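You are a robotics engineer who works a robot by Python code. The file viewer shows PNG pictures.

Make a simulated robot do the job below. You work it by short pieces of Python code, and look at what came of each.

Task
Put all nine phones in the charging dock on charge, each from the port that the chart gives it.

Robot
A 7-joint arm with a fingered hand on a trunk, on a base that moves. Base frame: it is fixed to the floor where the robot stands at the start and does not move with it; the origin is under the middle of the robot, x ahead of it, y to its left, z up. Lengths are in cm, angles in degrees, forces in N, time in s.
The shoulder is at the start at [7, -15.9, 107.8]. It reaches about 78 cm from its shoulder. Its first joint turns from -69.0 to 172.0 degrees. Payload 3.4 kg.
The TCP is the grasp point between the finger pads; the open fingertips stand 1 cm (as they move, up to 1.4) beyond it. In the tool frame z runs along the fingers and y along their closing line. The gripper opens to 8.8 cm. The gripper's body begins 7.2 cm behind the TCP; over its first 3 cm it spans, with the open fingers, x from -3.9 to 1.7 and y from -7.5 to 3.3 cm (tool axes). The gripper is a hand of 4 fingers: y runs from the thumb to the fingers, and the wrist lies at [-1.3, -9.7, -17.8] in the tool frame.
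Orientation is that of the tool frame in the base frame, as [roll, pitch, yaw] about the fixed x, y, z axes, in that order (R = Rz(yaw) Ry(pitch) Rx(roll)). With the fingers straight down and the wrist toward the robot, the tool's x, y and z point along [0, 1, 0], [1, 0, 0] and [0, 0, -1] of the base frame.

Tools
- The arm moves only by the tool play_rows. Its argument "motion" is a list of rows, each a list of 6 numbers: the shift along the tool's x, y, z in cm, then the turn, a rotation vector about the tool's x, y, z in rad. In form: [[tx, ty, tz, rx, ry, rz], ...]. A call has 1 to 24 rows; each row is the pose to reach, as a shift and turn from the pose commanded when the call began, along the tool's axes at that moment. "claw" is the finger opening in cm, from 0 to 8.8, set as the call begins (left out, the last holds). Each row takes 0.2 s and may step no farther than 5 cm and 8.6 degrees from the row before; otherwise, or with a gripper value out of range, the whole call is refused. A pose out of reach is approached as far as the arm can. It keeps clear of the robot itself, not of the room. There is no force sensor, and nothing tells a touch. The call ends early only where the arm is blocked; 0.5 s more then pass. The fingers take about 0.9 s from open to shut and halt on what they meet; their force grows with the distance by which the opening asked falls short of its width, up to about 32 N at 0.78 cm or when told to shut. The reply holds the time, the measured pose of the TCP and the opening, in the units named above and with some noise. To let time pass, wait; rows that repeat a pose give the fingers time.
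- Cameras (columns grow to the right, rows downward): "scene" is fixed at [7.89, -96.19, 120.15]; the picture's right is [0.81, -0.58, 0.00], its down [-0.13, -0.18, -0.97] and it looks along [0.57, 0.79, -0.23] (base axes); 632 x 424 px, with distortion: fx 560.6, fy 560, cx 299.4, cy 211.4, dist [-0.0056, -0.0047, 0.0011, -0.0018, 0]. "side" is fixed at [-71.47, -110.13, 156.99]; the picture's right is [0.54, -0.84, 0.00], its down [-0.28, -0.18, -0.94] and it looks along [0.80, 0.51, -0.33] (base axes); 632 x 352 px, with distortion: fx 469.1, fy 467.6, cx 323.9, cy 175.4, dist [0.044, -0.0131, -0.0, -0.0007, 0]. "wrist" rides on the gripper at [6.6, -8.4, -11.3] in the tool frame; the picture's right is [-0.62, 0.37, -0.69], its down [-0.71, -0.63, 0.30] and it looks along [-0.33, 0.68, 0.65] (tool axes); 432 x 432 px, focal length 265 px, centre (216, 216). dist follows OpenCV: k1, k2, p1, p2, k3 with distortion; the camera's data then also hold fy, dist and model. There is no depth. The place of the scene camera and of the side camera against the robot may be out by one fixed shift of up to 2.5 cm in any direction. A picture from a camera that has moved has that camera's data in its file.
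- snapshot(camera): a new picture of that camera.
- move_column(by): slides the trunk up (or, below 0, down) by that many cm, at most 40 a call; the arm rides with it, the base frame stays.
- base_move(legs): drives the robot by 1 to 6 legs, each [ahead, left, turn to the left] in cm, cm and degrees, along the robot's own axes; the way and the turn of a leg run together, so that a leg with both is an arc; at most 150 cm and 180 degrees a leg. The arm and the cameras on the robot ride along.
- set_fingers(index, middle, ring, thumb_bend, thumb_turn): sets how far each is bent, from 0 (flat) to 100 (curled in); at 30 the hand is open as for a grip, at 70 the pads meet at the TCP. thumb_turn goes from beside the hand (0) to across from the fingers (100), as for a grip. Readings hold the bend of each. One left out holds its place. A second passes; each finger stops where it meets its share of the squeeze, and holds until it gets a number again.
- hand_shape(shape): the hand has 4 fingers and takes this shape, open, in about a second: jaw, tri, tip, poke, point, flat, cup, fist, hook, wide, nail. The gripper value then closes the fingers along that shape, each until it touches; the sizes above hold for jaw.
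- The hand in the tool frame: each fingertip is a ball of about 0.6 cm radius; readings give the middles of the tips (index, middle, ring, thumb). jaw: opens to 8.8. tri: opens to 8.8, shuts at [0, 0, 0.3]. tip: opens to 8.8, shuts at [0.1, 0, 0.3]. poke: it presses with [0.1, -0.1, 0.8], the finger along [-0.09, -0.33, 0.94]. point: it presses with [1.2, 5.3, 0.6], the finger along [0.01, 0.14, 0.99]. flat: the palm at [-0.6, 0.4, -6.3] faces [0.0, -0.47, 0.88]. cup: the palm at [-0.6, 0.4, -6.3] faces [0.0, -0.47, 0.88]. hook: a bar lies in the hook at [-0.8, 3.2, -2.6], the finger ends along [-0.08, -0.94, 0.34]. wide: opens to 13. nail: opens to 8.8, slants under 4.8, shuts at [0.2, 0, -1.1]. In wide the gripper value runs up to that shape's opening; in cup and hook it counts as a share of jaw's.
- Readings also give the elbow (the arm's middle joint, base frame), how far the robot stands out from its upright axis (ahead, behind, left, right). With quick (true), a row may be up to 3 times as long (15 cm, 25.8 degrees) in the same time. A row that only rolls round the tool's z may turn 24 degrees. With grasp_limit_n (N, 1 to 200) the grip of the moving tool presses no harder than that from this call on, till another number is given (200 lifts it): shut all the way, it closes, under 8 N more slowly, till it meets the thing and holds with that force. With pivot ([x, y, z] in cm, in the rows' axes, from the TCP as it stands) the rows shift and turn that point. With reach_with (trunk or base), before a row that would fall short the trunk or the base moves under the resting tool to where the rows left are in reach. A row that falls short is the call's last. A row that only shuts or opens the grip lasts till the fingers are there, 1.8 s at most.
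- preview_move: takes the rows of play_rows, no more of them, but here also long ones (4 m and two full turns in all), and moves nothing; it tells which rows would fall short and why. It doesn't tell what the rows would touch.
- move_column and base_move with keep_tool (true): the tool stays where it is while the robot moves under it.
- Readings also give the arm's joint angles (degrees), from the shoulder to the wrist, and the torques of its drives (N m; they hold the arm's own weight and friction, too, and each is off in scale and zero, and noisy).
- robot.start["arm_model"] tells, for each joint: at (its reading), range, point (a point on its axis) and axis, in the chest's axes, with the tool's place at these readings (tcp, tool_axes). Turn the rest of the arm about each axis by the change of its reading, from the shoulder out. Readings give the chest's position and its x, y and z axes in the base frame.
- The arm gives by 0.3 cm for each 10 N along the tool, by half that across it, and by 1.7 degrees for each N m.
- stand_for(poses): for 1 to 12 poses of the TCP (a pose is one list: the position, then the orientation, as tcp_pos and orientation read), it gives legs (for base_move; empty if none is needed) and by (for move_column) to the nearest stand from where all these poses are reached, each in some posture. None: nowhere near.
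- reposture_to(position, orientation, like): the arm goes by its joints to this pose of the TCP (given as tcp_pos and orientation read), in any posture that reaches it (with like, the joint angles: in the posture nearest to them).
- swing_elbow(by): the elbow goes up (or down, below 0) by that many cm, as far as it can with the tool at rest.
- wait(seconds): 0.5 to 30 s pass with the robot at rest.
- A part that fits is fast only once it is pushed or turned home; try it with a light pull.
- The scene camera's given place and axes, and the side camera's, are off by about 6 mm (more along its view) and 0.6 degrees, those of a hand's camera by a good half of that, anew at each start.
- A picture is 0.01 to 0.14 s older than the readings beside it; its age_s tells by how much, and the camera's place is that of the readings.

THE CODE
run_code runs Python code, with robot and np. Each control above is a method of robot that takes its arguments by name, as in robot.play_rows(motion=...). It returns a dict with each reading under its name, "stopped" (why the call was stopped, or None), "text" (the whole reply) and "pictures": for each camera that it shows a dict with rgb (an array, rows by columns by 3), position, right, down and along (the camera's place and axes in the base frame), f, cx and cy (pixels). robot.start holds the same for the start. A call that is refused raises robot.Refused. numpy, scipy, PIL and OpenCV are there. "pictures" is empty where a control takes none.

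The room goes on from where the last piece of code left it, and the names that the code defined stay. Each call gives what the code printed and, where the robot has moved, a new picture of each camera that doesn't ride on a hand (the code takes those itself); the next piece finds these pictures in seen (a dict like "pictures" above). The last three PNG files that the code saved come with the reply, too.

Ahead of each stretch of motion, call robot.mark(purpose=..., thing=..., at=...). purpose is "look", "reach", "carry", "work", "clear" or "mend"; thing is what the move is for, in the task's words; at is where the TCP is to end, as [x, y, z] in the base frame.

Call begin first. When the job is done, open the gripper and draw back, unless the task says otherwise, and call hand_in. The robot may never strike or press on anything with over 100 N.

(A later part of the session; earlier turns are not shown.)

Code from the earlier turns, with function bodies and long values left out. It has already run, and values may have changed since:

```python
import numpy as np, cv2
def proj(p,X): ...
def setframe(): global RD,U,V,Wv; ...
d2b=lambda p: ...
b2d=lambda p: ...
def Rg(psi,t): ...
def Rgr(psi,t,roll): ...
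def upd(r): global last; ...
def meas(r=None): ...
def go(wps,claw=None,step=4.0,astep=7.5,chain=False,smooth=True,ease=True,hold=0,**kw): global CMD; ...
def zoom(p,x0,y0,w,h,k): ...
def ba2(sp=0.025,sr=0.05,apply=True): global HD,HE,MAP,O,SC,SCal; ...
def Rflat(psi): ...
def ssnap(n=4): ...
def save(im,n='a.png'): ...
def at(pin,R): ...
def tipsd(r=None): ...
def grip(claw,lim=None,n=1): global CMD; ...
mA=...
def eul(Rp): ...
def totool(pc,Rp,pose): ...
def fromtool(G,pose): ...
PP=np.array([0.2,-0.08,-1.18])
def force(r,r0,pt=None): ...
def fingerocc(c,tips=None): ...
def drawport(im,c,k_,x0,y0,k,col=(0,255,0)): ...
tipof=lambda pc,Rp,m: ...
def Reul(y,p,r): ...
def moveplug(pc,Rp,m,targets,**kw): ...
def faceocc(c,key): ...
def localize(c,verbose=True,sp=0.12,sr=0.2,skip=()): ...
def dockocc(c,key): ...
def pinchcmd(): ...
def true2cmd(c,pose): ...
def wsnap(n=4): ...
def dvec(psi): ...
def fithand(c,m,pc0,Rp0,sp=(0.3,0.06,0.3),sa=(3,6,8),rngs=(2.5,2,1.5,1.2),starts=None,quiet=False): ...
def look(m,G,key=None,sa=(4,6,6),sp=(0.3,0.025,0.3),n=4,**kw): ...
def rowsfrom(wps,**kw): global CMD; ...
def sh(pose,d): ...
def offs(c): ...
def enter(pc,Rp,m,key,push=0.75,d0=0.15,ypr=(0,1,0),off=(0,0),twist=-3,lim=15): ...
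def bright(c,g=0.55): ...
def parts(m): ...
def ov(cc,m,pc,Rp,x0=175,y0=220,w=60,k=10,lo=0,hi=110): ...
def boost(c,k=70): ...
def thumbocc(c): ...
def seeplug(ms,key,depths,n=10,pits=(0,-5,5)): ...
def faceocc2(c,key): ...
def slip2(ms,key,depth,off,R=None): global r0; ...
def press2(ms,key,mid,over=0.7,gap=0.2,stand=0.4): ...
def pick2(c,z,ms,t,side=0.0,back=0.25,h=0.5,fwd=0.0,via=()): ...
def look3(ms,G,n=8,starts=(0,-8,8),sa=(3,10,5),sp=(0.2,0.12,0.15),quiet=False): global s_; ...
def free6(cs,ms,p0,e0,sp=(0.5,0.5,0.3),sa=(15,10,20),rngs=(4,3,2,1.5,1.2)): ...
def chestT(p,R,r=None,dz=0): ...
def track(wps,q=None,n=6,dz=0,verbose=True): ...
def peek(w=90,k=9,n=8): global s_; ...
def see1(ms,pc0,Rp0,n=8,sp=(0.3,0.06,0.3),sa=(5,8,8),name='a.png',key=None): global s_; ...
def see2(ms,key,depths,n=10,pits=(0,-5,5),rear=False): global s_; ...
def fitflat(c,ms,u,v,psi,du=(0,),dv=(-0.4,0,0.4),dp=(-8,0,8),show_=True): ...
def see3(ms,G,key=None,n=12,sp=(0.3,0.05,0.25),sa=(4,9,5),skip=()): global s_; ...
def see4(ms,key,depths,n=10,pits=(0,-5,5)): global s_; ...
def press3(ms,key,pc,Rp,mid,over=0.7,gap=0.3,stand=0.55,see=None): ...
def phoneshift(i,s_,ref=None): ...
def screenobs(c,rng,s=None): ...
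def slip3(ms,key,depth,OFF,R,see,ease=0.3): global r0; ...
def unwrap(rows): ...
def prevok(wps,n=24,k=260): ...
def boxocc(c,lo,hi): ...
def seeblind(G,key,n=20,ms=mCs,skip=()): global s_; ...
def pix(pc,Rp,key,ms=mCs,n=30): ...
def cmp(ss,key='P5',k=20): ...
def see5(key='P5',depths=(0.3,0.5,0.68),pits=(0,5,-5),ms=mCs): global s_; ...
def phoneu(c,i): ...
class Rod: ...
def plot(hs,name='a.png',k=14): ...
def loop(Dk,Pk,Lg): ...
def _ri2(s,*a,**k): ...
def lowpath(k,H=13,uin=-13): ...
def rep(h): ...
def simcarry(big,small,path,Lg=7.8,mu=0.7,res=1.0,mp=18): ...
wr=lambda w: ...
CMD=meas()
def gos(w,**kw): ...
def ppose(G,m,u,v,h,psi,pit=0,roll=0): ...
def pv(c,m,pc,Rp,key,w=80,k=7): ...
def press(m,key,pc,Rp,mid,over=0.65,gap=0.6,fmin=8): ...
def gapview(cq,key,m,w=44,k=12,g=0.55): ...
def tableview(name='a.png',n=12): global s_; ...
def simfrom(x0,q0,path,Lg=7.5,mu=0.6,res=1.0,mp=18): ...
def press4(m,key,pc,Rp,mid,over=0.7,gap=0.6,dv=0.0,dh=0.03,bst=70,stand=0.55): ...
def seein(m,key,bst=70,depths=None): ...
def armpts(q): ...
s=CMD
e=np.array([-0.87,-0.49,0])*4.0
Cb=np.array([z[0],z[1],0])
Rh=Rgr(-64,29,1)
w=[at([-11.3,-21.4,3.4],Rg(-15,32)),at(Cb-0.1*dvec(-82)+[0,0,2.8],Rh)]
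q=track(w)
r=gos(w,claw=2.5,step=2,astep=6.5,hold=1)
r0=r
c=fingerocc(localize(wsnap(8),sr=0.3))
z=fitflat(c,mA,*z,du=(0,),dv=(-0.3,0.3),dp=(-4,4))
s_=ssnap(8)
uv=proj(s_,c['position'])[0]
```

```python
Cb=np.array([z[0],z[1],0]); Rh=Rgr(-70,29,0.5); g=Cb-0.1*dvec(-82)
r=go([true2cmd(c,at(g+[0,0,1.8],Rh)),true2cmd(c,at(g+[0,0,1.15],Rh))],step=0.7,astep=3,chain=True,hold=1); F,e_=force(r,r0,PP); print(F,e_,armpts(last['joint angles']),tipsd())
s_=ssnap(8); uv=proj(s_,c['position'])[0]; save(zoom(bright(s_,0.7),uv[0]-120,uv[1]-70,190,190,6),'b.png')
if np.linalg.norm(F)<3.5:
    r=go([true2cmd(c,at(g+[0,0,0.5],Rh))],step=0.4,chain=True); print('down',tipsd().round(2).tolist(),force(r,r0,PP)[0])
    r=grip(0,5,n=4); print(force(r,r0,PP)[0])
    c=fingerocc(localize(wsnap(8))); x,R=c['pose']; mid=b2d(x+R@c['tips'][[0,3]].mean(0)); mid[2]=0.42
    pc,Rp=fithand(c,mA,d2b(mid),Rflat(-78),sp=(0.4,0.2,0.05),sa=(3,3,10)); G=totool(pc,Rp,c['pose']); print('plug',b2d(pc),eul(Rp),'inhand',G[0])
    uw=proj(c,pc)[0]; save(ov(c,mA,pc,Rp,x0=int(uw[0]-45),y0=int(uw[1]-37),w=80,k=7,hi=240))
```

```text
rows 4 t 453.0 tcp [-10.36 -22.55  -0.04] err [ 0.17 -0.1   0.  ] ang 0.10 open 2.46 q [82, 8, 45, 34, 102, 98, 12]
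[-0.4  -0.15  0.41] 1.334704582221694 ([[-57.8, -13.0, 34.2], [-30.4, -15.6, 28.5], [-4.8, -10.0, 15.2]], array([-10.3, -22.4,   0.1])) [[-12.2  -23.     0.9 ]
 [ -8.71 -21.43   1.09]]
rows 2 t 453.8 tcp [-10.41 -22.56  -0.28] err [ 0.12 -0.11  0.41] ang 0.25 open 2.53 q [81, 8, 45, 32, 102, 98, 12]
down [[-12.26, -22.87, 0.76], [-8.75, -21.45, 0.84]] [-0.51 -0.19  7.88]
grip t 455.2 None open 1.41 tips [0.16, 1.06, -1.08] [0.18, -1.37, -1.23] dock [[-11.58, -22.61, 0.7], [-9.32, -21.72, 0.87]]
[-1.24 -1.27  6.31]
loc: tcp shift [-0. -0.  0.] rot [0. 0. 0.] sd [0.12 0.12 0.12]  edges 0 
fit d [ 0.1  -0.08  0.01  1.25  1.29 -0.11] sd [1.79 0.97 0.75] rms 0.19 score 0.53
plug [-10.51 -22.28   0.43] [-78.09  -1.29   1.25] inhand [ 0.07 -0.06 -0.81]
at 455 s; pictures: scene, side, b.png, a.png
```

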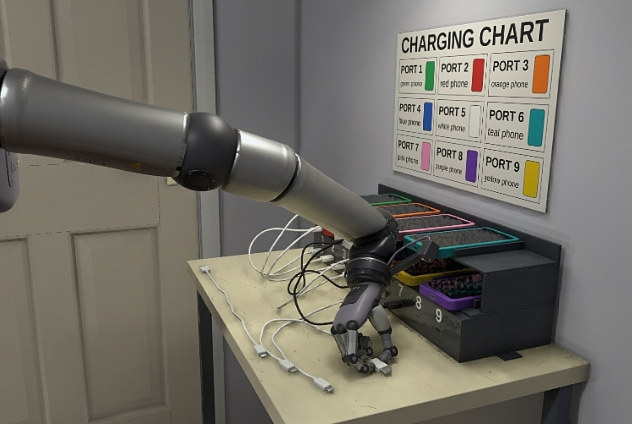

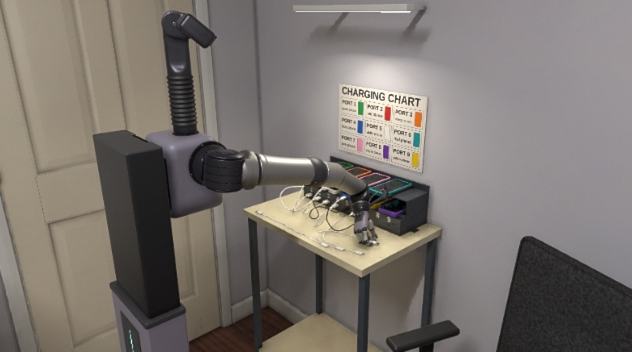

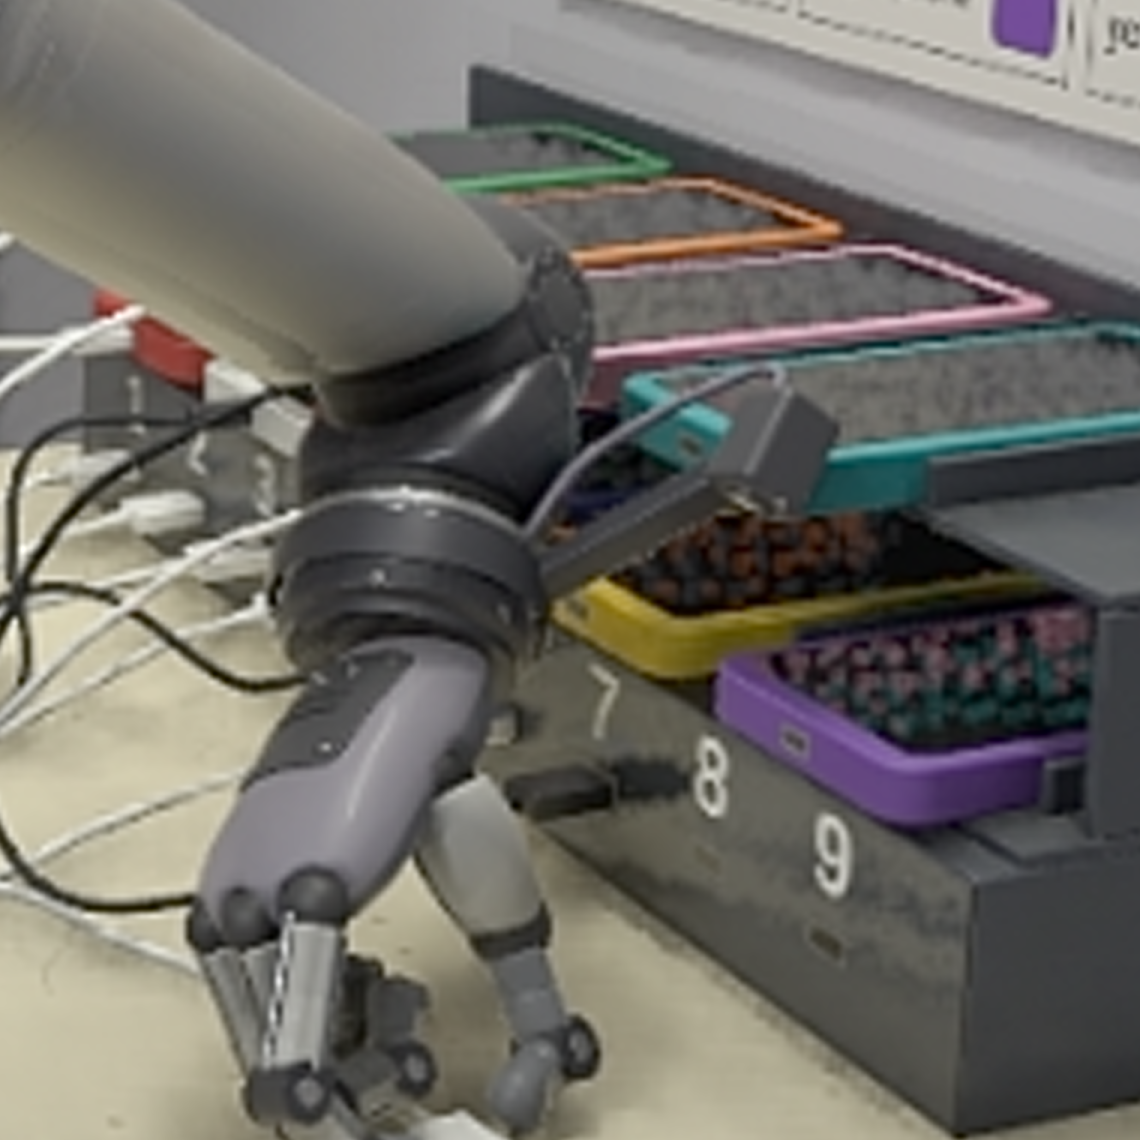

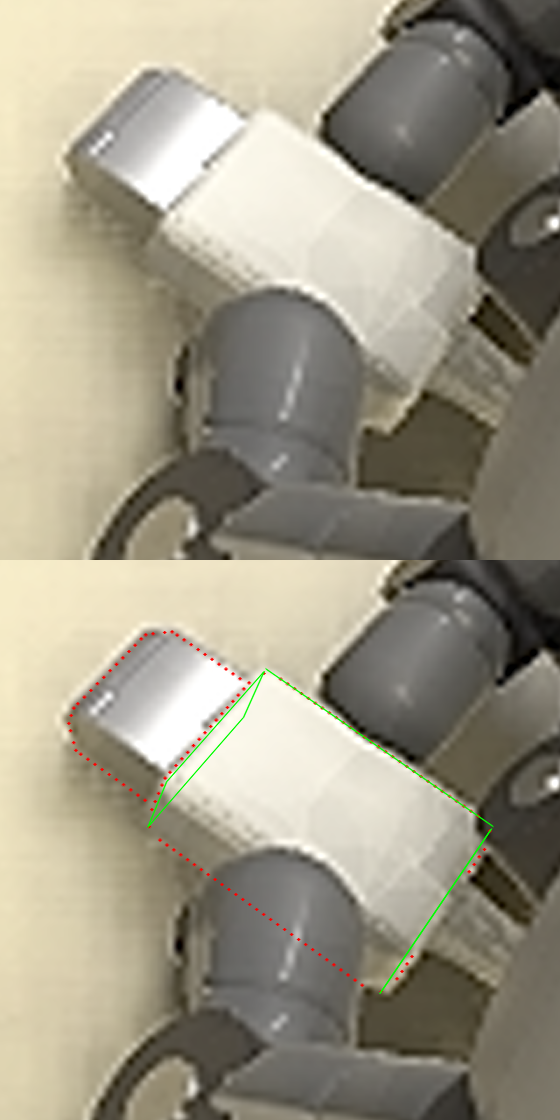

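```python
P=MAP['D8']
robot.mark(purpose='carry',thing='big plug to port 8',at=d2b(P+[-1.5,0,0]).round(1).tolist())
s=CMD; r=rowsfrom([sh(s,[0,0,0.8]),sh(s,[-0.1,0,1.6]),sh(s,[-0.3,0,2.4])])
w=[ppose(G,mA,*q) for q in((-11,-21.3,4,-62,2,0),(-9.8,-18.3,4.3,-30,3,1),(-7.3,-15.6,3.5,-6,3.5,2),(-5.2,-15,2.8,0,3.5,2))]
for q in w: print(b2d(q[0]+q[1]@np.array([7.0,-9.2,-12.1])),b2d(q[0]+q[1]@np.array([-1.3,-9.7,-17.8])))
r=gos(w,step=2.5,astep=6.5); r0=r
c,pc,Rp,G2=look(mA,G,'D8',n=8,sr=0.3,sa=(3,8,6))
uw=proj(c,pc)[0]; b=zoom(bright(c,0.8),0,0,432,432,2.5); drawport(b,c,'D8',0,0,2.5); save(np.hstack([b,ov(c,mA,pc,Rp,x0=int(uw[0]-45),y0=int(uw[1]-37),w=90,k=6,hi=240)])); tableview('b.png')
```

```text
[ -3.54 -15.61  17.09] [-9.1  -7.22 17.48]
[-6.81 -9.61 17.52] [-15.99  -5.44  17.72]
[-8.25 -6.66 16.86] [-18.33  -6.6   16.95]
[-7.08 -6.21 16.16] [-17.11  -7.2   16.25]
rows 13 t 459.5 tcp [ -4.59 -15.11   1.94] err [ 0.22 -0.12 -0.15] ang 0.27 open 1.31 q [104, 17, 32, 88, 57, 62, 4]
loc: tcp shift [-0.07  0.04  0.03] rot [ 0.03 -0.38  0.16] sd [0.04 0.03 0.02] {'P7': 0.3, 'D8': 0.1, 'D9': 0.1, 'P9': 0.2, 'n7': 0.8, 'n8': 0.5, 'n9': 0.5} edges 61 0.19
fit d [ 0.07 -0.   -0.06  0.09 -1.9   0.91] sd [1.8  1.07 0.84] rms 0.18 score 0.69
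tip [ -2.87 -15.05   2.82] ypr [0.63 5.07 1.58] inhand [ 0.11 -0.04 -0.72] tips mid [ 0.17 -0.16 -1.16]
at 460 s; pictures: scene, side, a.png, b.png
```

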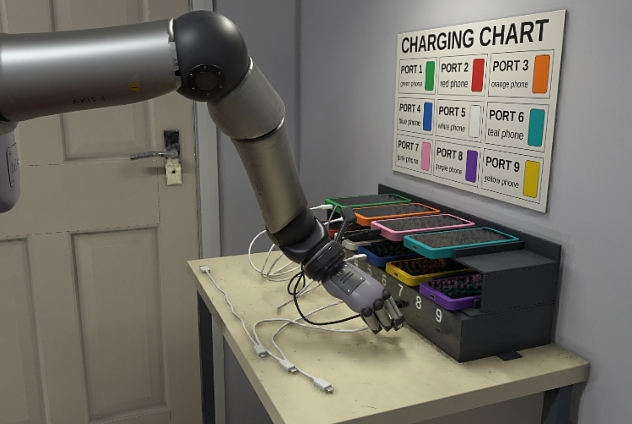

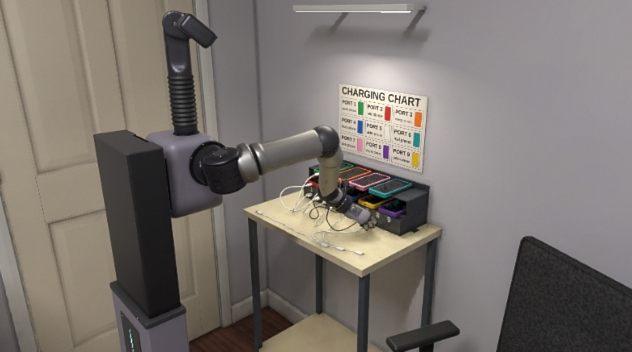

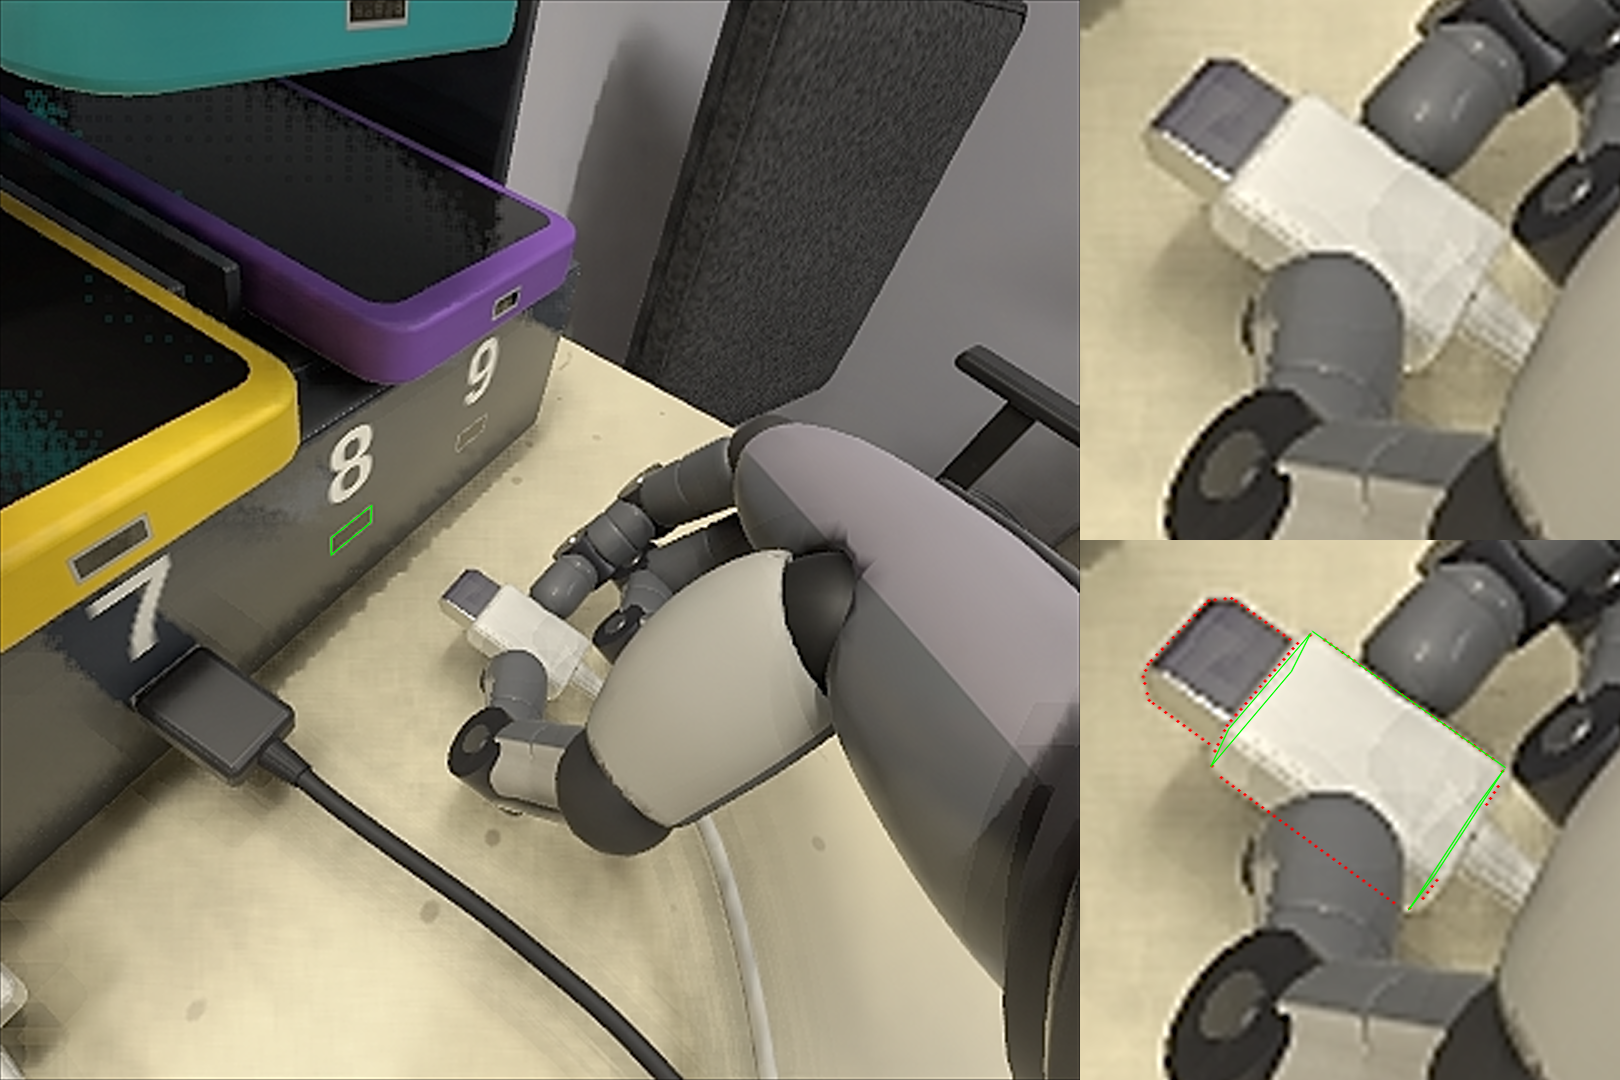

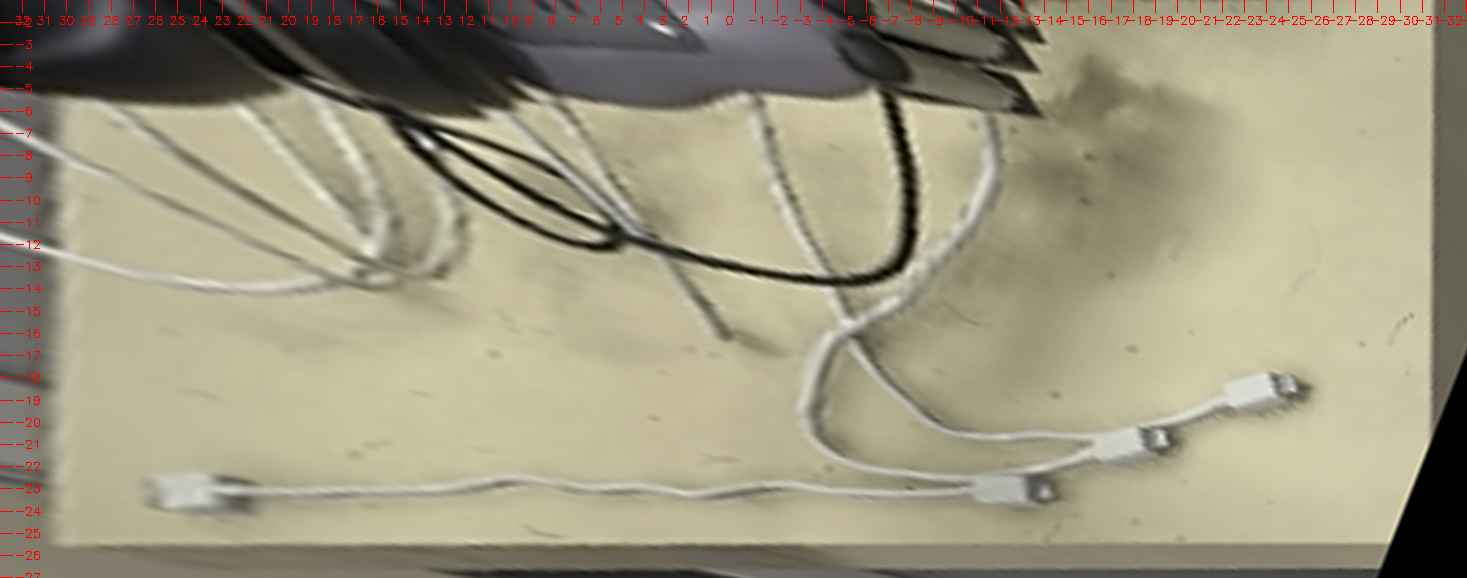

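```python
tm=np.mean([wsnap(2)['tips'][[0,3]].mean(0) for _ in range(6)],0); print('tips mid',tm)
ray=np.array([6.6,-8.4,-11.3])-G2[0]; ray/=np.linalg.norm(ray); k_=0.6*(tm[1]-G2[0][1])/ray[1]; G2=(G2[0]+k_*ray,G2[1]); print(G2[0]); pc,Rp=fromtool(G2,c['pose'])
r=moveplug(pc,Rp,mA,[(P+[-0.6,0,0.02],Reul(0,3,1.5))],step=0.9,astep=3,hold=1); r0=r
c,pc,Rp,G3=look(mA,G2,'D8',n=8,sr=0.3,sa=(3,6,6),sp=(0.2,0.025,0.15)); pv(c,mA,pc,Rp,'D8',w=90,k=7); print(b2d(c['position']))
```

```text
tips mid [ 0.17 -0.16 -1.16]
[ 0.16 -0.11 -0.8 ]
rows 4 t 460.6 tcp [ -2.31 -15.01   1.79] err [ 0.24 -0.03 -0.01] ang 0.36 open 1.31 q [101, 16, 33, 80, 62, 59, -4]
Traceback (most recent call last):
  File "code56", line 17, in look
    c=fingerocc(localize(wsnap(n),**kw))
                ~~~~~~~~^^^^^^^^^^^^^^^
  File "code46", line 52, in localize
    c0_=c; d=np.zeros(6); sk=specks(c); c0_['sq']=[gaussian_filter(c['f32'][...,j],0.5) for j in range(3)]
                             ~~~~~~^^^
  File "code40", line 15, in specks
    uv=np.array([x+cx,y+cy]); X=b2d(onplane(c,uv,2,O[2]))
                                    ~~~~~~~^^^^^^^^^^^^^
  File "code4", line 18, in onplane
    o,v=ray(p,uv); return o+v*(val-o[ax])/v[ax]
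        ~~~^^^^^^
TypeError: 'numpy.ndarray' object is not callable
at 461 s; pictures: scene, side
```

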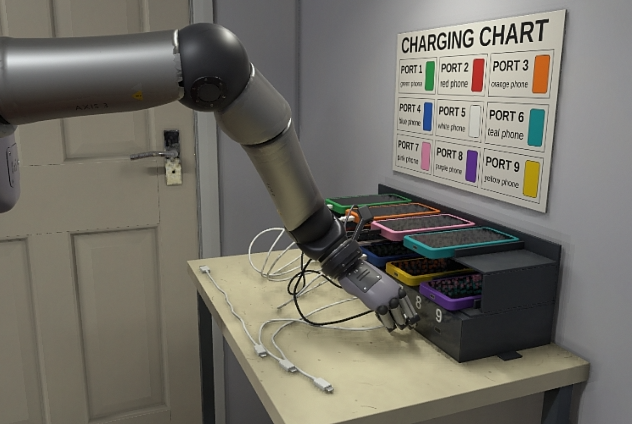

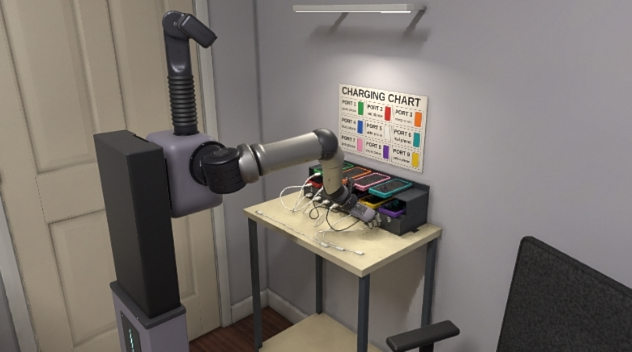

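```python
import linecache, ast
srcs={}
for i in range(1,260):
    L_=linecache.getlines('code%d'%i)
    if L_: srcs[i]=''.join(L_)
def finddef(name):
    out=None
    for i,s__ in srcs.items():
        try: tr=ast.parse(s__)
        except Exception: continue
        for nd in tr.body:
            if isinstance(nd,ast.FunctionDef) and nd.name==name: out=(i,ast.get_source_segment(s__,nd))
    return out
print(len(srcs),finddef('ray'))
exec(finddef('ray')[1])
# any other helper that is no longer callable?
names=set(nd.name for s__ in srcs.values() for nd in (ast.parse(s__).body) if isinstance(nd,ast.FunctionDef))
print([n for n in names if not callable(globals().get(n))]); print(sorted(names))
c,pc,Rp,G3=look(mA,G2,'D8',n=8,sr=0.3,sa=(3,6,6),sp=(0.2,0.025,0.15)); pv(c,mA,pc,Rp,'D8',w=90,k=7); print(b2d(c['position']))
```

```text
259 (4, "def ray(p,uv):\n    K,d=Kd(p); q=cv2.undistortPoints(np.array(uv,float).reshape(-1,1,2),K,d).reshape(-1,2)[0]\n    v=np.array([q[0],q[1],1])@camR(p); return np.array(p['position'],float),v/np.linalg.norm(v)")
['px']
['Kd', 'Reul', 'Rflat', 'Rg', 'Rgr', '_ri2', 'addview', 'adj', 'at', 'ba', 'ba2', 'ball', 'blocked', 'boost', 'both', 'boxedges', 'boxes', 'boxocc', 'bright', 'calib', 'camR', 'camat', 'chestT', 'cmp', 'contour', 'cpts', 'crop', 'digitobs', 'dockocc', 'dockover', 'dotref', 'dots', 'draw', 'drawplug', 'drawport', 'dvec', 'en', 'enter', 'eul', 'ex', 'exocc', 'faceocc', 'faceocc2', 'feat', 'fib', 'fingerocc', 'finish', 'fitflat', 'fitgen', 'fithand', 'fitpinch', 'fittable', 'fitview', 'fk', 'force', 'free6', 'fromtool', 'gapview', 'go', 'gos', 'gray', 'grid', 'grip', 'gripped', 'handfor', 'home', 'ik', 'inpoly', 'jac', 'localize', 'look', 'look2', 'look3', 'lookin', 'loop', 'lowpath', 'margin', 'meas', 'moveplug', 'offs', 'onplane',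 'ov', 'pair', 'parts', 'peek', 'phoneshift', 'phoneu', 'phoneview', 'pick', 'pick2', 'pinchcmd', 'pitched', 'pix', 'plan', 'plot', 'plugview', 'portview', 'ppose', 'press', 'press2', 'press3', 'press4', 'prev', 'preview', 'prevok', 'proj', 'pull', 'pushd', 'pv', 'px', 'ray', 'reach', 'rearonly', 'rec', 'recam', 'rectify', 'refine', 'release', 'rep', 'rim_pts', 'robust_refine', 'rodr', 'rows_of', 'rowsfrom', 'rpy2R', 'save', 'screenobs', 'scrpts', 'scrres', 'search', 'see1', 'see2', 'see3', 'see4', 'see5', 'seeblind', 'seein', 'seeplug', 'setframe', 'settle', 'sh', 'show', 'simcarry', 'simfrom', 'simview', 'slip2', 'slip3', 'slipback', 'snap', 'specks', 'ssnap', 'stretch', 'tableview', 'thumbocc', 'tilt', 'tipsd', 'tochest', 'toolplane', 'topview', 'totool', 'track', 'tri', 'true2cmd', 'un', 'unwrap', 'upd', 'view2', 'visible', 'wc', 'wcam', 'wire', 'wsnap', 'zoom']
loc: tcp shift [-0.04 -0.05 -0.08] rot [-0.06 -0.1   0.07] sd [0.02 0.02 0.01] {'P7': 0.2, 'P8': 0.1, 'P9': 0.1, 'n8': 1.1} edges 64 0.15
fit d [-0.01 -0.   -0.    0.3   0.79 -0.66] sd [1.8  1.03 0.79] rms 0.23 score 0.68
tip [ -0.55 -15.02   2.58] ypr [-0.58  2.79  2.12] inhand [ 0.15 -0.11 -0.8 ] tips mid [ 0.17 -0.16 -1.16]
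[-4.11 -6.81 14.72]
at 461 s; pictures: a.png
```

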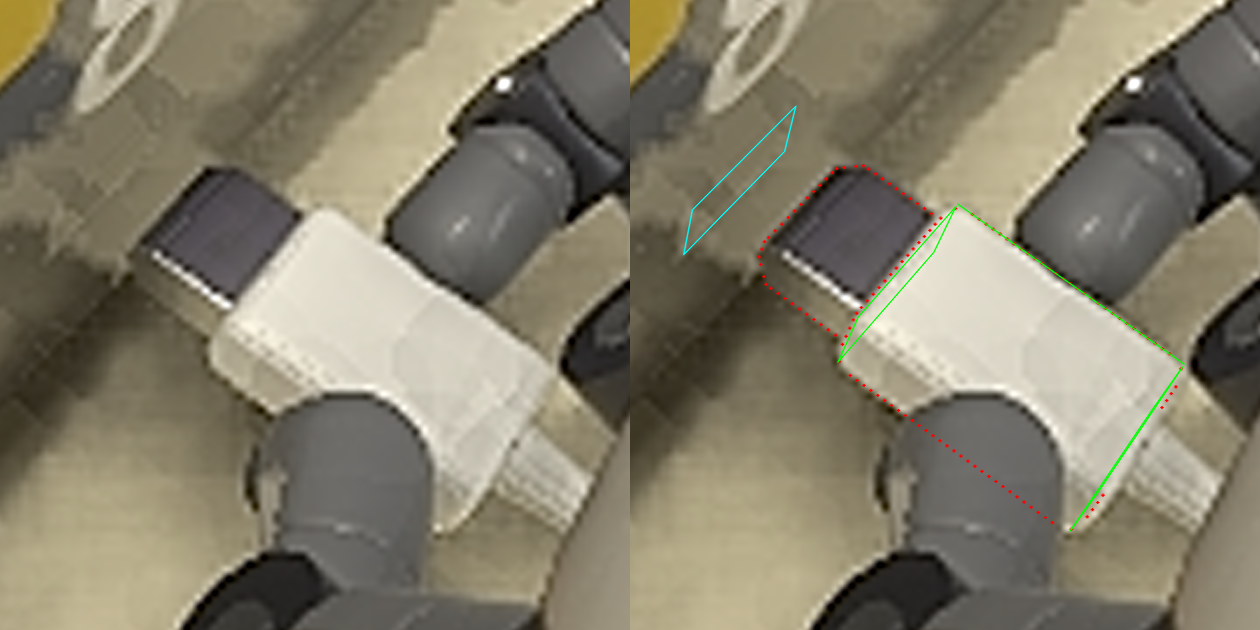

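```python
robot.mark(purpose='work',thing='big plug into port 8',at=d2b(P+[-1.2,0,0]).round(1).tolist())
ok=enter(pc,Rp,mA,'D8',push=0.7,ypr=(0,2.5,1.5),twist=-1.5,lim=15)
c=dockocc(faceocc(fingerocc(localize(wsnap(8),sr=0.3)),'D8'),'D8'); pc,Rp=fithand(c,mA,*fromtool(G3,c['pose']),sp=(0.3,0.06,0.2),sa=(4,6,4)); print(tipof(pc,Rp,mA),eul(Rp),totool(pc,Rp,c['pose'])[0],b2d(c['pose'][0]+c['tips'][[0,3]]@c['pose'][1].T)); pv(c,mA,pc,Rp,'D8',w=90,k=7)
```

```text
rows 2 t 461.6 tcp [ -1.57 -15.01   1.78] err [ 0.29 -0.02  0.01] ang 0.22 open 1.32 q [101, 15, 33, 77, 63, 59, -6]
mouth F [ 0.17 -0.06 -1.49]
rows 5 t 462.8 tcp [ -1.26 -15.16   1.73] err [-0.1  -0.16 -0.04] ang 0.20 open 1.24 q [100, 14, 34, 74, 64, 59, -7]
F [-6.76 -0.82 -0.94]
loc: tcp shift [-0.03  0.04 -0.05] rot [-0.01 -0.12 -0.03] sd [0.02 0.02 0.01] {'P7': 0.2, 'P8': 0.1} edges 60 0.12
fit d [-0.18  0.01  0.    2.78 -0.34  3.69] sd [2.09 1.4  1.03] rms 0.20 score 0.74
[  0.34 -14.95   2.55] [2.4  2.82 4.2 ] [-0.   -0.15 -0.89] [[ -1.58 -16.23   2.68]
 [ -1.94 -13.79   2.85]]
at 463 s; pictures: scene, side, a.png
```

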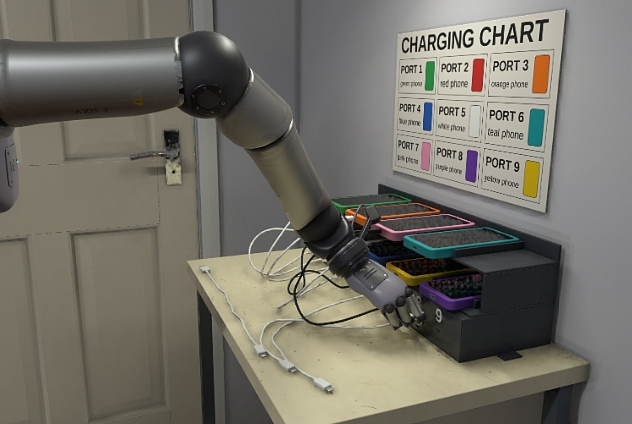

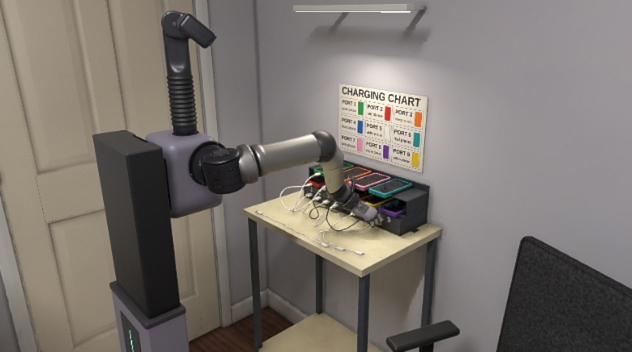

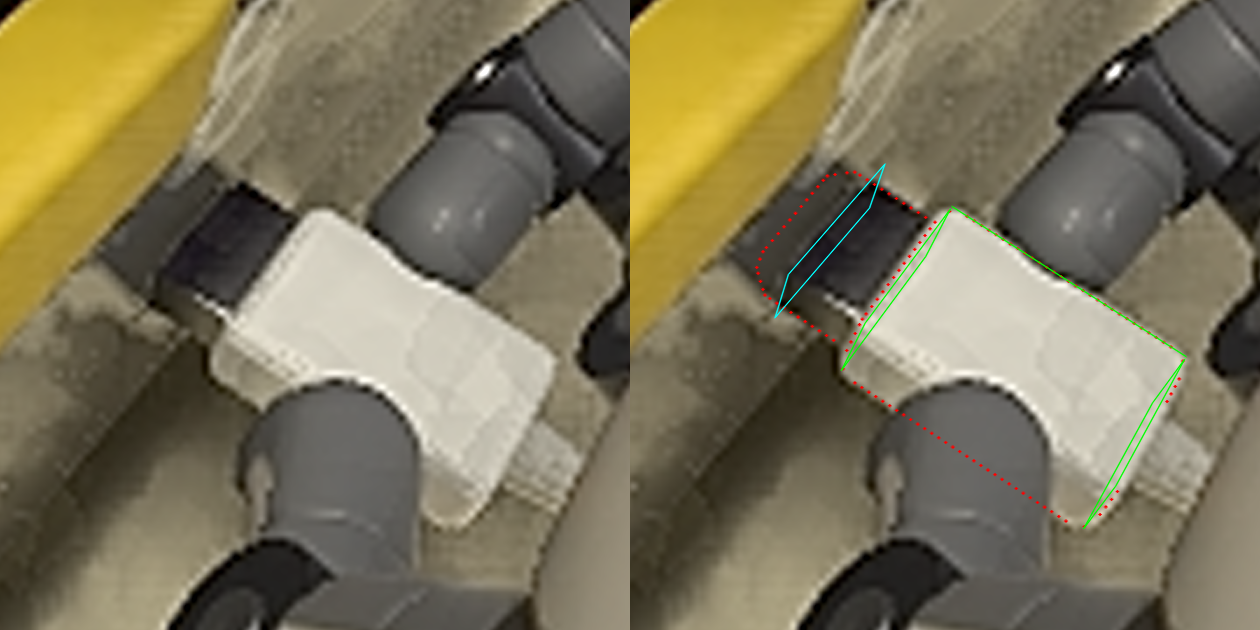

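```python
p=pinchcmd(); print(p); s=CMD
rowsfrom([sh(s,[-0.3,0.05,0]),sh(s,[-0.45,0.1,0])])
tg=np.array([-2.45,-15.0,2.36]); p=pinchcmd(); print(p)
r=go([at(tg,Rgr(4,31,0))],claw=1.75,step=0.3,astep=2,chain=True,hold=1); r0=r
c,pc,Rp,mid=seein(mA,'D8',depths=[0.2,0.35]); print(offs(c),last['opening'])
```

```text
[ -1.61 -14.98   2.88]
[ -2.06 -14.88   2.88]
rows 4 t 465.1 tcp [ -1.87 -15.13   1.23] err [ 0.14 -0.08 -0.01] ang 0.43 open 1.68 q [99, 13, 34, 74, 66, 62, -6]
loc: tcp shift [ 0.02  0.07 -0.02] rot [ 0.02 -0.06  0.04] sd [0.01 0.01 0.01] {'P7': 0.3, 'P8': 0.1, 'P9': 0.0, 'n8': 1.2} edges 61 0.09
tips [[-2.1, -16.44, 2.22], [-2.36, -13.46, 2.26]] behind home shoulders by -0.09
depth 0.27 tip [  0.27 -14.94   2.57] ypr [-1.1  10.29  4.48] rear [ -2.95 -14.88   1.98] score 0.77
[-0.16  0.    0.03] 1.68
at 465 s; pictures: scene, side, a.png
```

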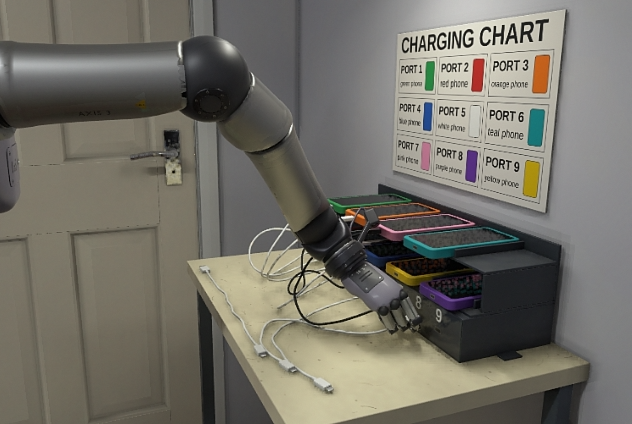

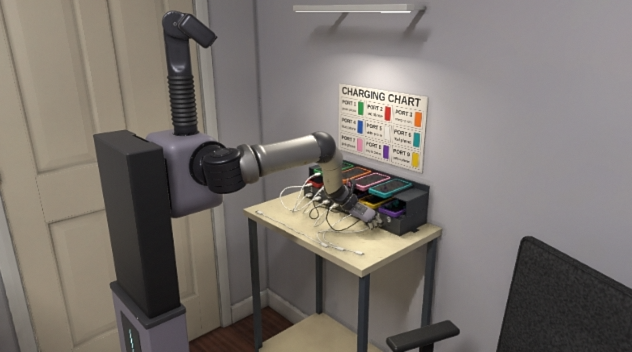

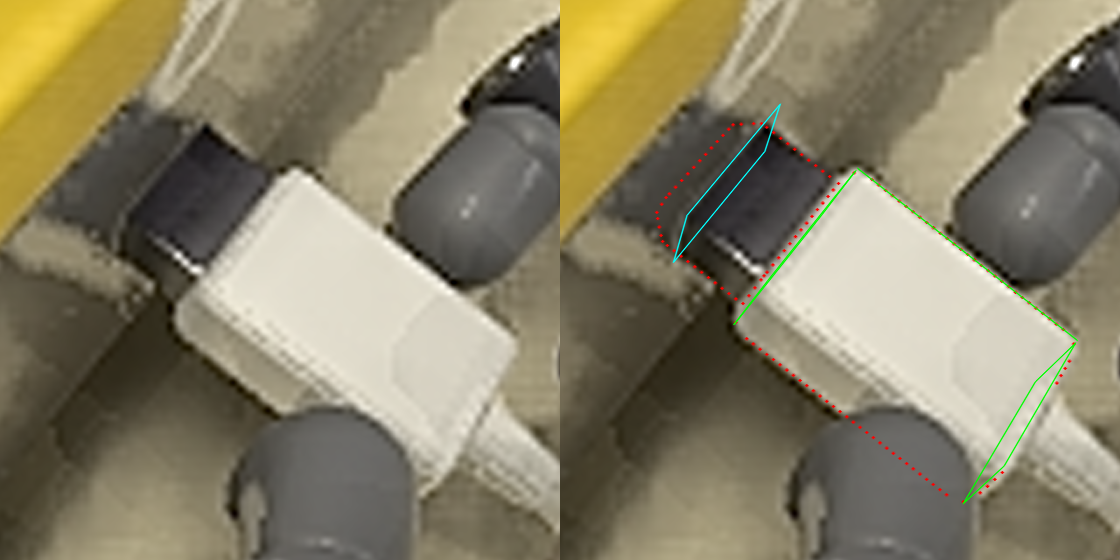

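```python
p=pinchcmd()
go([at(p+[0,0.03,-0.12],Rgr(4,38,1.5))],step=0.3,astep=3.5,chain=True)
grip(0,6,n=2)
p=pinchcmd(); r=go([at(p+[0.05,-0.05,0.38],Rgr(4,30,0))],step=0.2,astep=3,chain=True,ease=False); print('levelled F',force(r,r0,PP)[0])
c,pc,Rp,mid=seein(mA,'D8',depths=[0.2,0.35]); print(offs(c),last['opening'])
```

```text
rows 3 t 466.1 tcp [ -1.62 -15.     1.28] err [ 0.26 -0.02  0.1 ] ang 0.19 open 1.69 q [99, 14, 32, 78, 58, 61, 5]
grip t 467.5 None open 1.17 tips [0.16, 1.06, -1.05] [0.16, -1.27, -1.25] dock [[-2.07, -16.13, 2.17], [-2.36, -13.82, 2.39]]
rows 3 t 468.5 tcp [ -1.86 -15.03   1.51] err [0.12 0.04 0.01] ang 0.29 open 1.14 q [99, 13, 34, 74, 68, 62, -8]
levelled F [ 1.17 -1.38 -1.93]
loc: tcp shift [ 0.04 -0.07 -0.11] rot [-0.06  0.04 -0.2 ] sd [0.02 0.02 0.01] {'P7': 0.2, 'P8': 0.1} edges 58 0.09
tips [[-2.14, -16.18, 2.39], [-2.41, -13.87, 2.55]] behind home shoulders by -0.04
depth 0.22 tip [  0.22 -14.96   2.56] ypr [1.45 4.87 2.25] rear [ -3.04 -15.05   2.28] score 0.78
[-0.15  0.03  0.1 ] 1.14
at 469 s; pictures: scene, side, a.png
```

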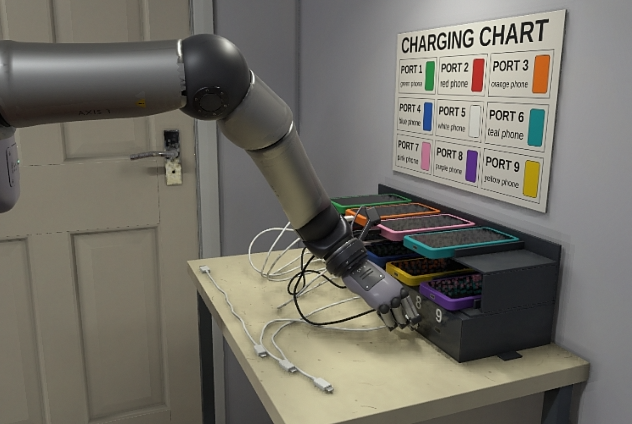

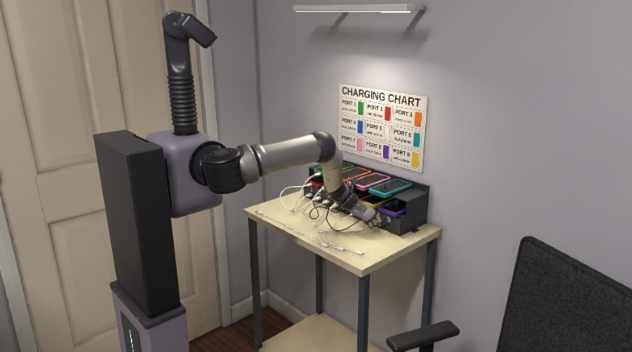

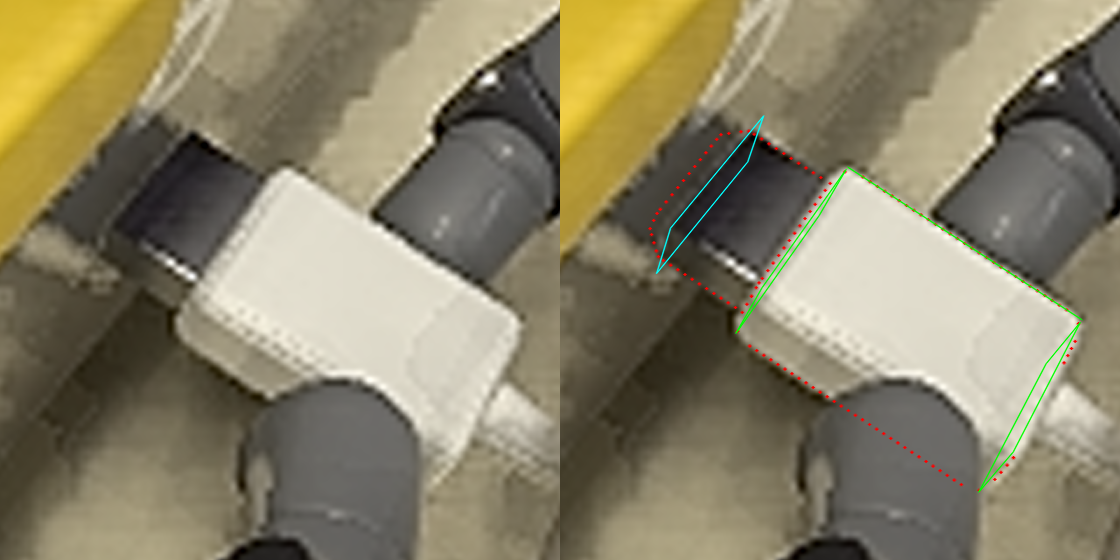

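```python
p=pinchcmd(); r0b=last
r=go([at(p+[0.3,0.06,0.1],Rgr(2.5,29,0)),at(p+[1.3,0.18,0.1],Rgr(-1,29,0))],step=0.2,astep=2,chain=True,ease=False,hold=1,claw=0,grasp_limit_n=30); print('F',force(r,r0,PP)[0])
c,pc,Rp,mid=seein(mA,'D8',depths=[0.35,0.6,0.9]); print(offs(c),last['opening'],b2d(c['position']))
```

```text
rows 8 t 470.3 tcp [ -1.39 -15.13   1.51] err [-0.68 -0.21 -0.08] ang 0.12 open 0.95 q [96, 11, 36, 66, 73, 65, -11]
F [-15.82  -2.21  -5.76]
loc: tcp shift [-0.    0.09 -0.11] rot [0.05 0.03 0.01] sd [0.05 0.06 0.12]  edges 6 0.08
tips [[-1.72, -16.03, 2.47], [-2.05, -13.88, 2.41]] behind home shoulders by -0.44
depth 0.33 tip [  0.33 -14.94   2.51] ypr [ 0.74  1.19 -0.74] rear [ -2.94 -14.98   2.44] score 0.63
[0.68 0.12 0.19] 0.95 [-1.15 -6.48 14.31]
at 470 s; pictures: scene, side, a.png
```

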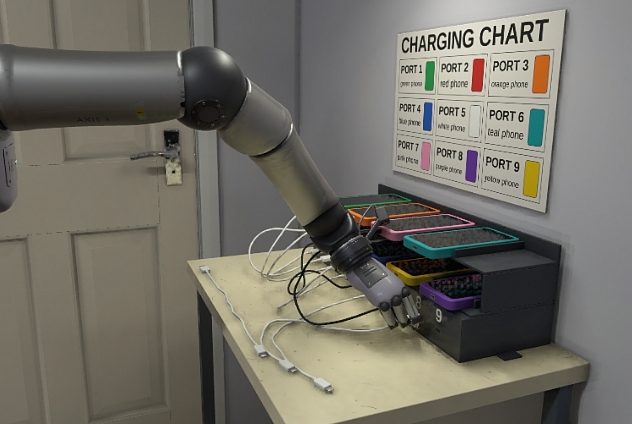

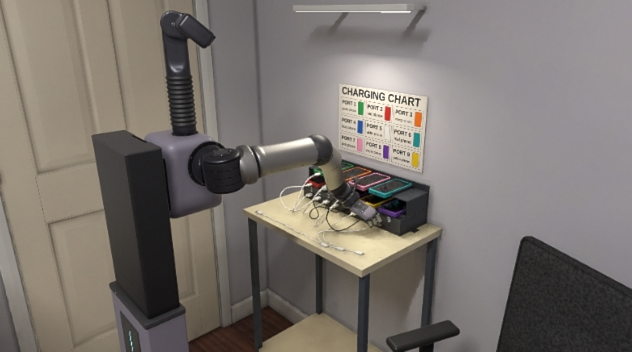

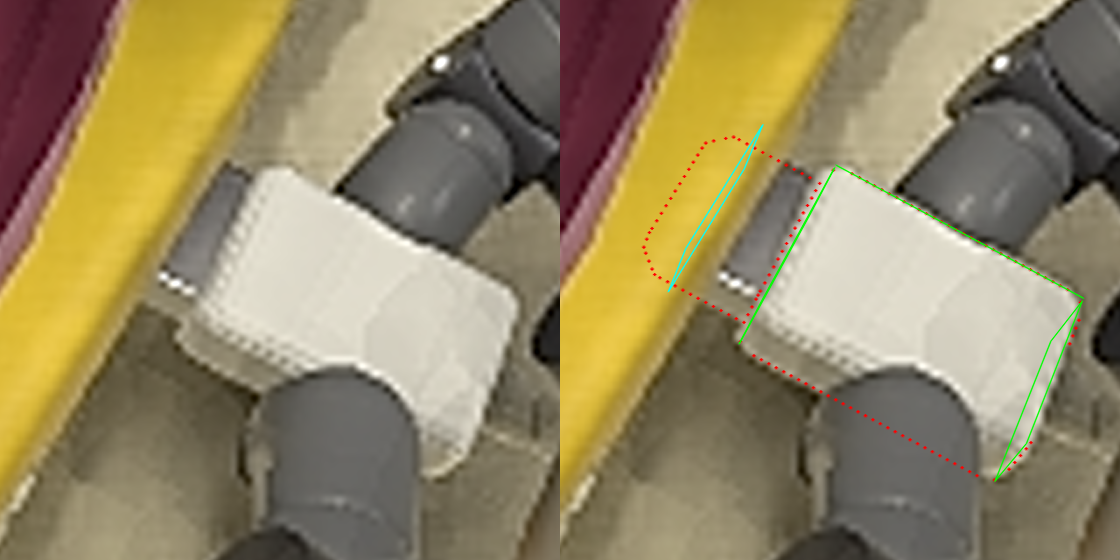

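```python
s=CMD; r=rowsfrom([sh(s,[0,-0.05,-0.14]),sh(s,[0.03,-0.1,-0.28]),sh(s,[0.05,-0.1,-0.28]),sh(s,[0.05,-0.1,-0.28])]); print('F',force(r,r0,PP)[0],(meas()[0]-CMD[0])@RD,tipsd())
c,pc,Rp,mid=seein(mA,'D8',depths=[0.35,0.6,0.9]); print(offs(c),last['opening'],b2d(c['position']))
```

```text
F [-15.58  -1.69  -2.01] [-0.51 -0.11  0.06] [[ -1.49 -16.12   2.44]
 [ -1.88 -14.02   2.47]]
loc: tcp shift [-0.06  0.05 -0.07] rot [ 0.04 -0.01 -0.  ] sd [0.05 0.06 0.12]  edges 5 0.05
tips [[-1.55, -16.07, 2.37], [-1.94, -13.97, 2.4]] behind home shoulders by -0.57
depth 0.37 tip [  0.37 -14.93   2.52] ypr [ 1.69  4.08 -1.26] rear [ -2.89 -15.03   2.29] score 0.58
[0.57 0.06 0.01] 0.94 [-1.03 -6.54 14.22]
at 471 s; pictures: scene, side, a.png
```

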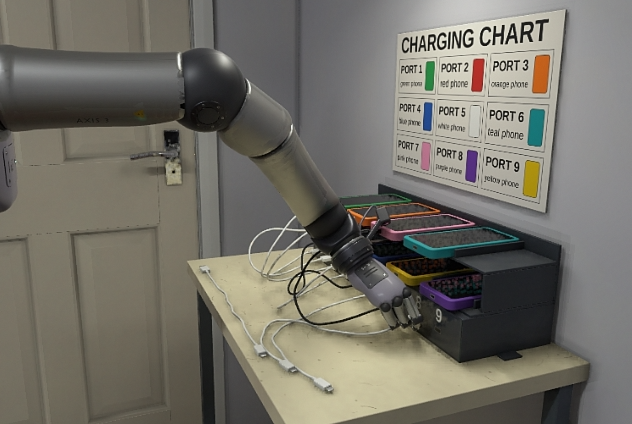

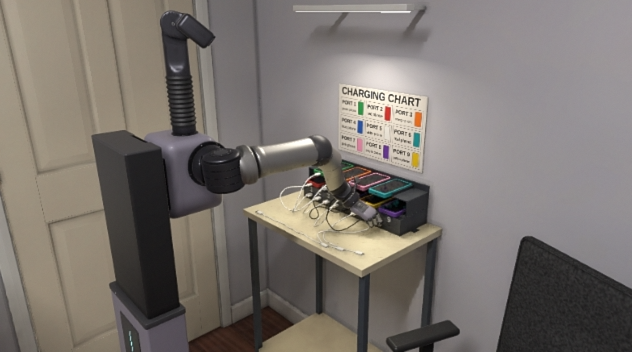

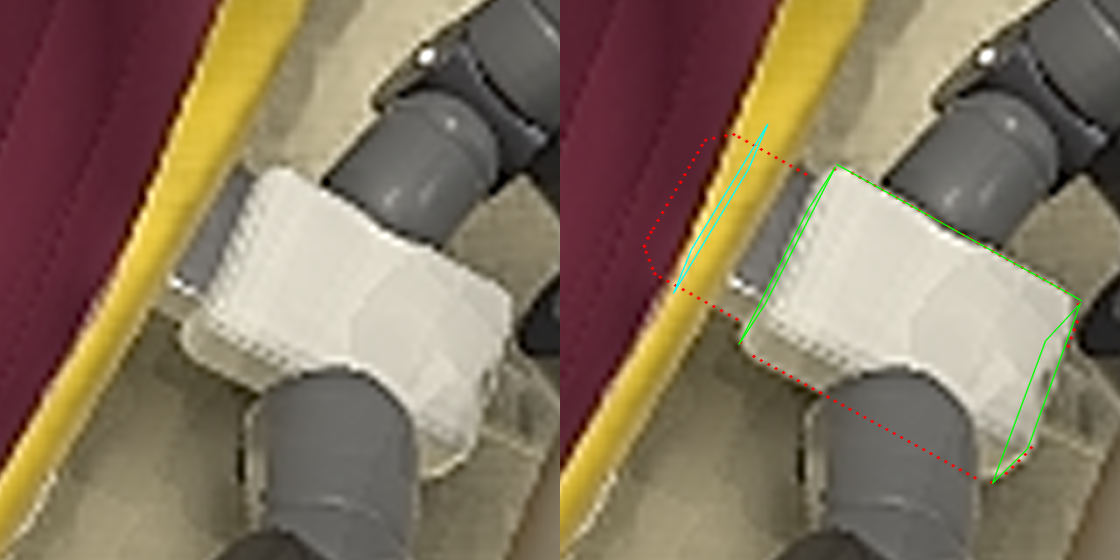

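```python
s=CMD; rowsfrom([sh(s,[-0.3,0,0.05]),sh(s,[-0.58,0,0.12])]); p=pinchcmd(); print(p)
r=go([at([-2.7,-15.05,2.3],Rgr(0,31,1)),at([-3.33,-15.05,2.14],Rgr(0,32,1.5))],claw=1.72,step=0.3,astep=2,chain=True,hold=1); r0=r
c,pc,Rp,mid=seein(mA,'D8',depths=[0.2,0.35]); print(offs(c),last['opening'])
```

```text
[ -1.63 -14.94   2.56]
rows 7 t 473.7 tcp [ -2.59 -15.21   1.13] err [ 0.29 -0.11  0.1 ] ang 0.25 open 1.77 q [99, 13, 34, 75, 68, 64, -2]
loc: tcp shift [-0.15  0.05 -0.12] rot [-0.01 -0.6   0.19] sd [0.04 0.02 0.03] {'P7': 0.2, 'P9': 0.2, 'n8': 0.8} edges 64 0.17
tips [[-3.13, -16.55, 2.02], [-3.15, -13.62, 2.24]] behind home shoulders by 0.82
depth 0.26 tip [  0.26 -14.95   2.57] ypr [1.93 8.19 0.79] rear [ -2.98 -15.06   2.1 ] score 0.83
[-0.15  0.05  0.02] 1.77
at 474 s; pictures: scene, side, a.png
```

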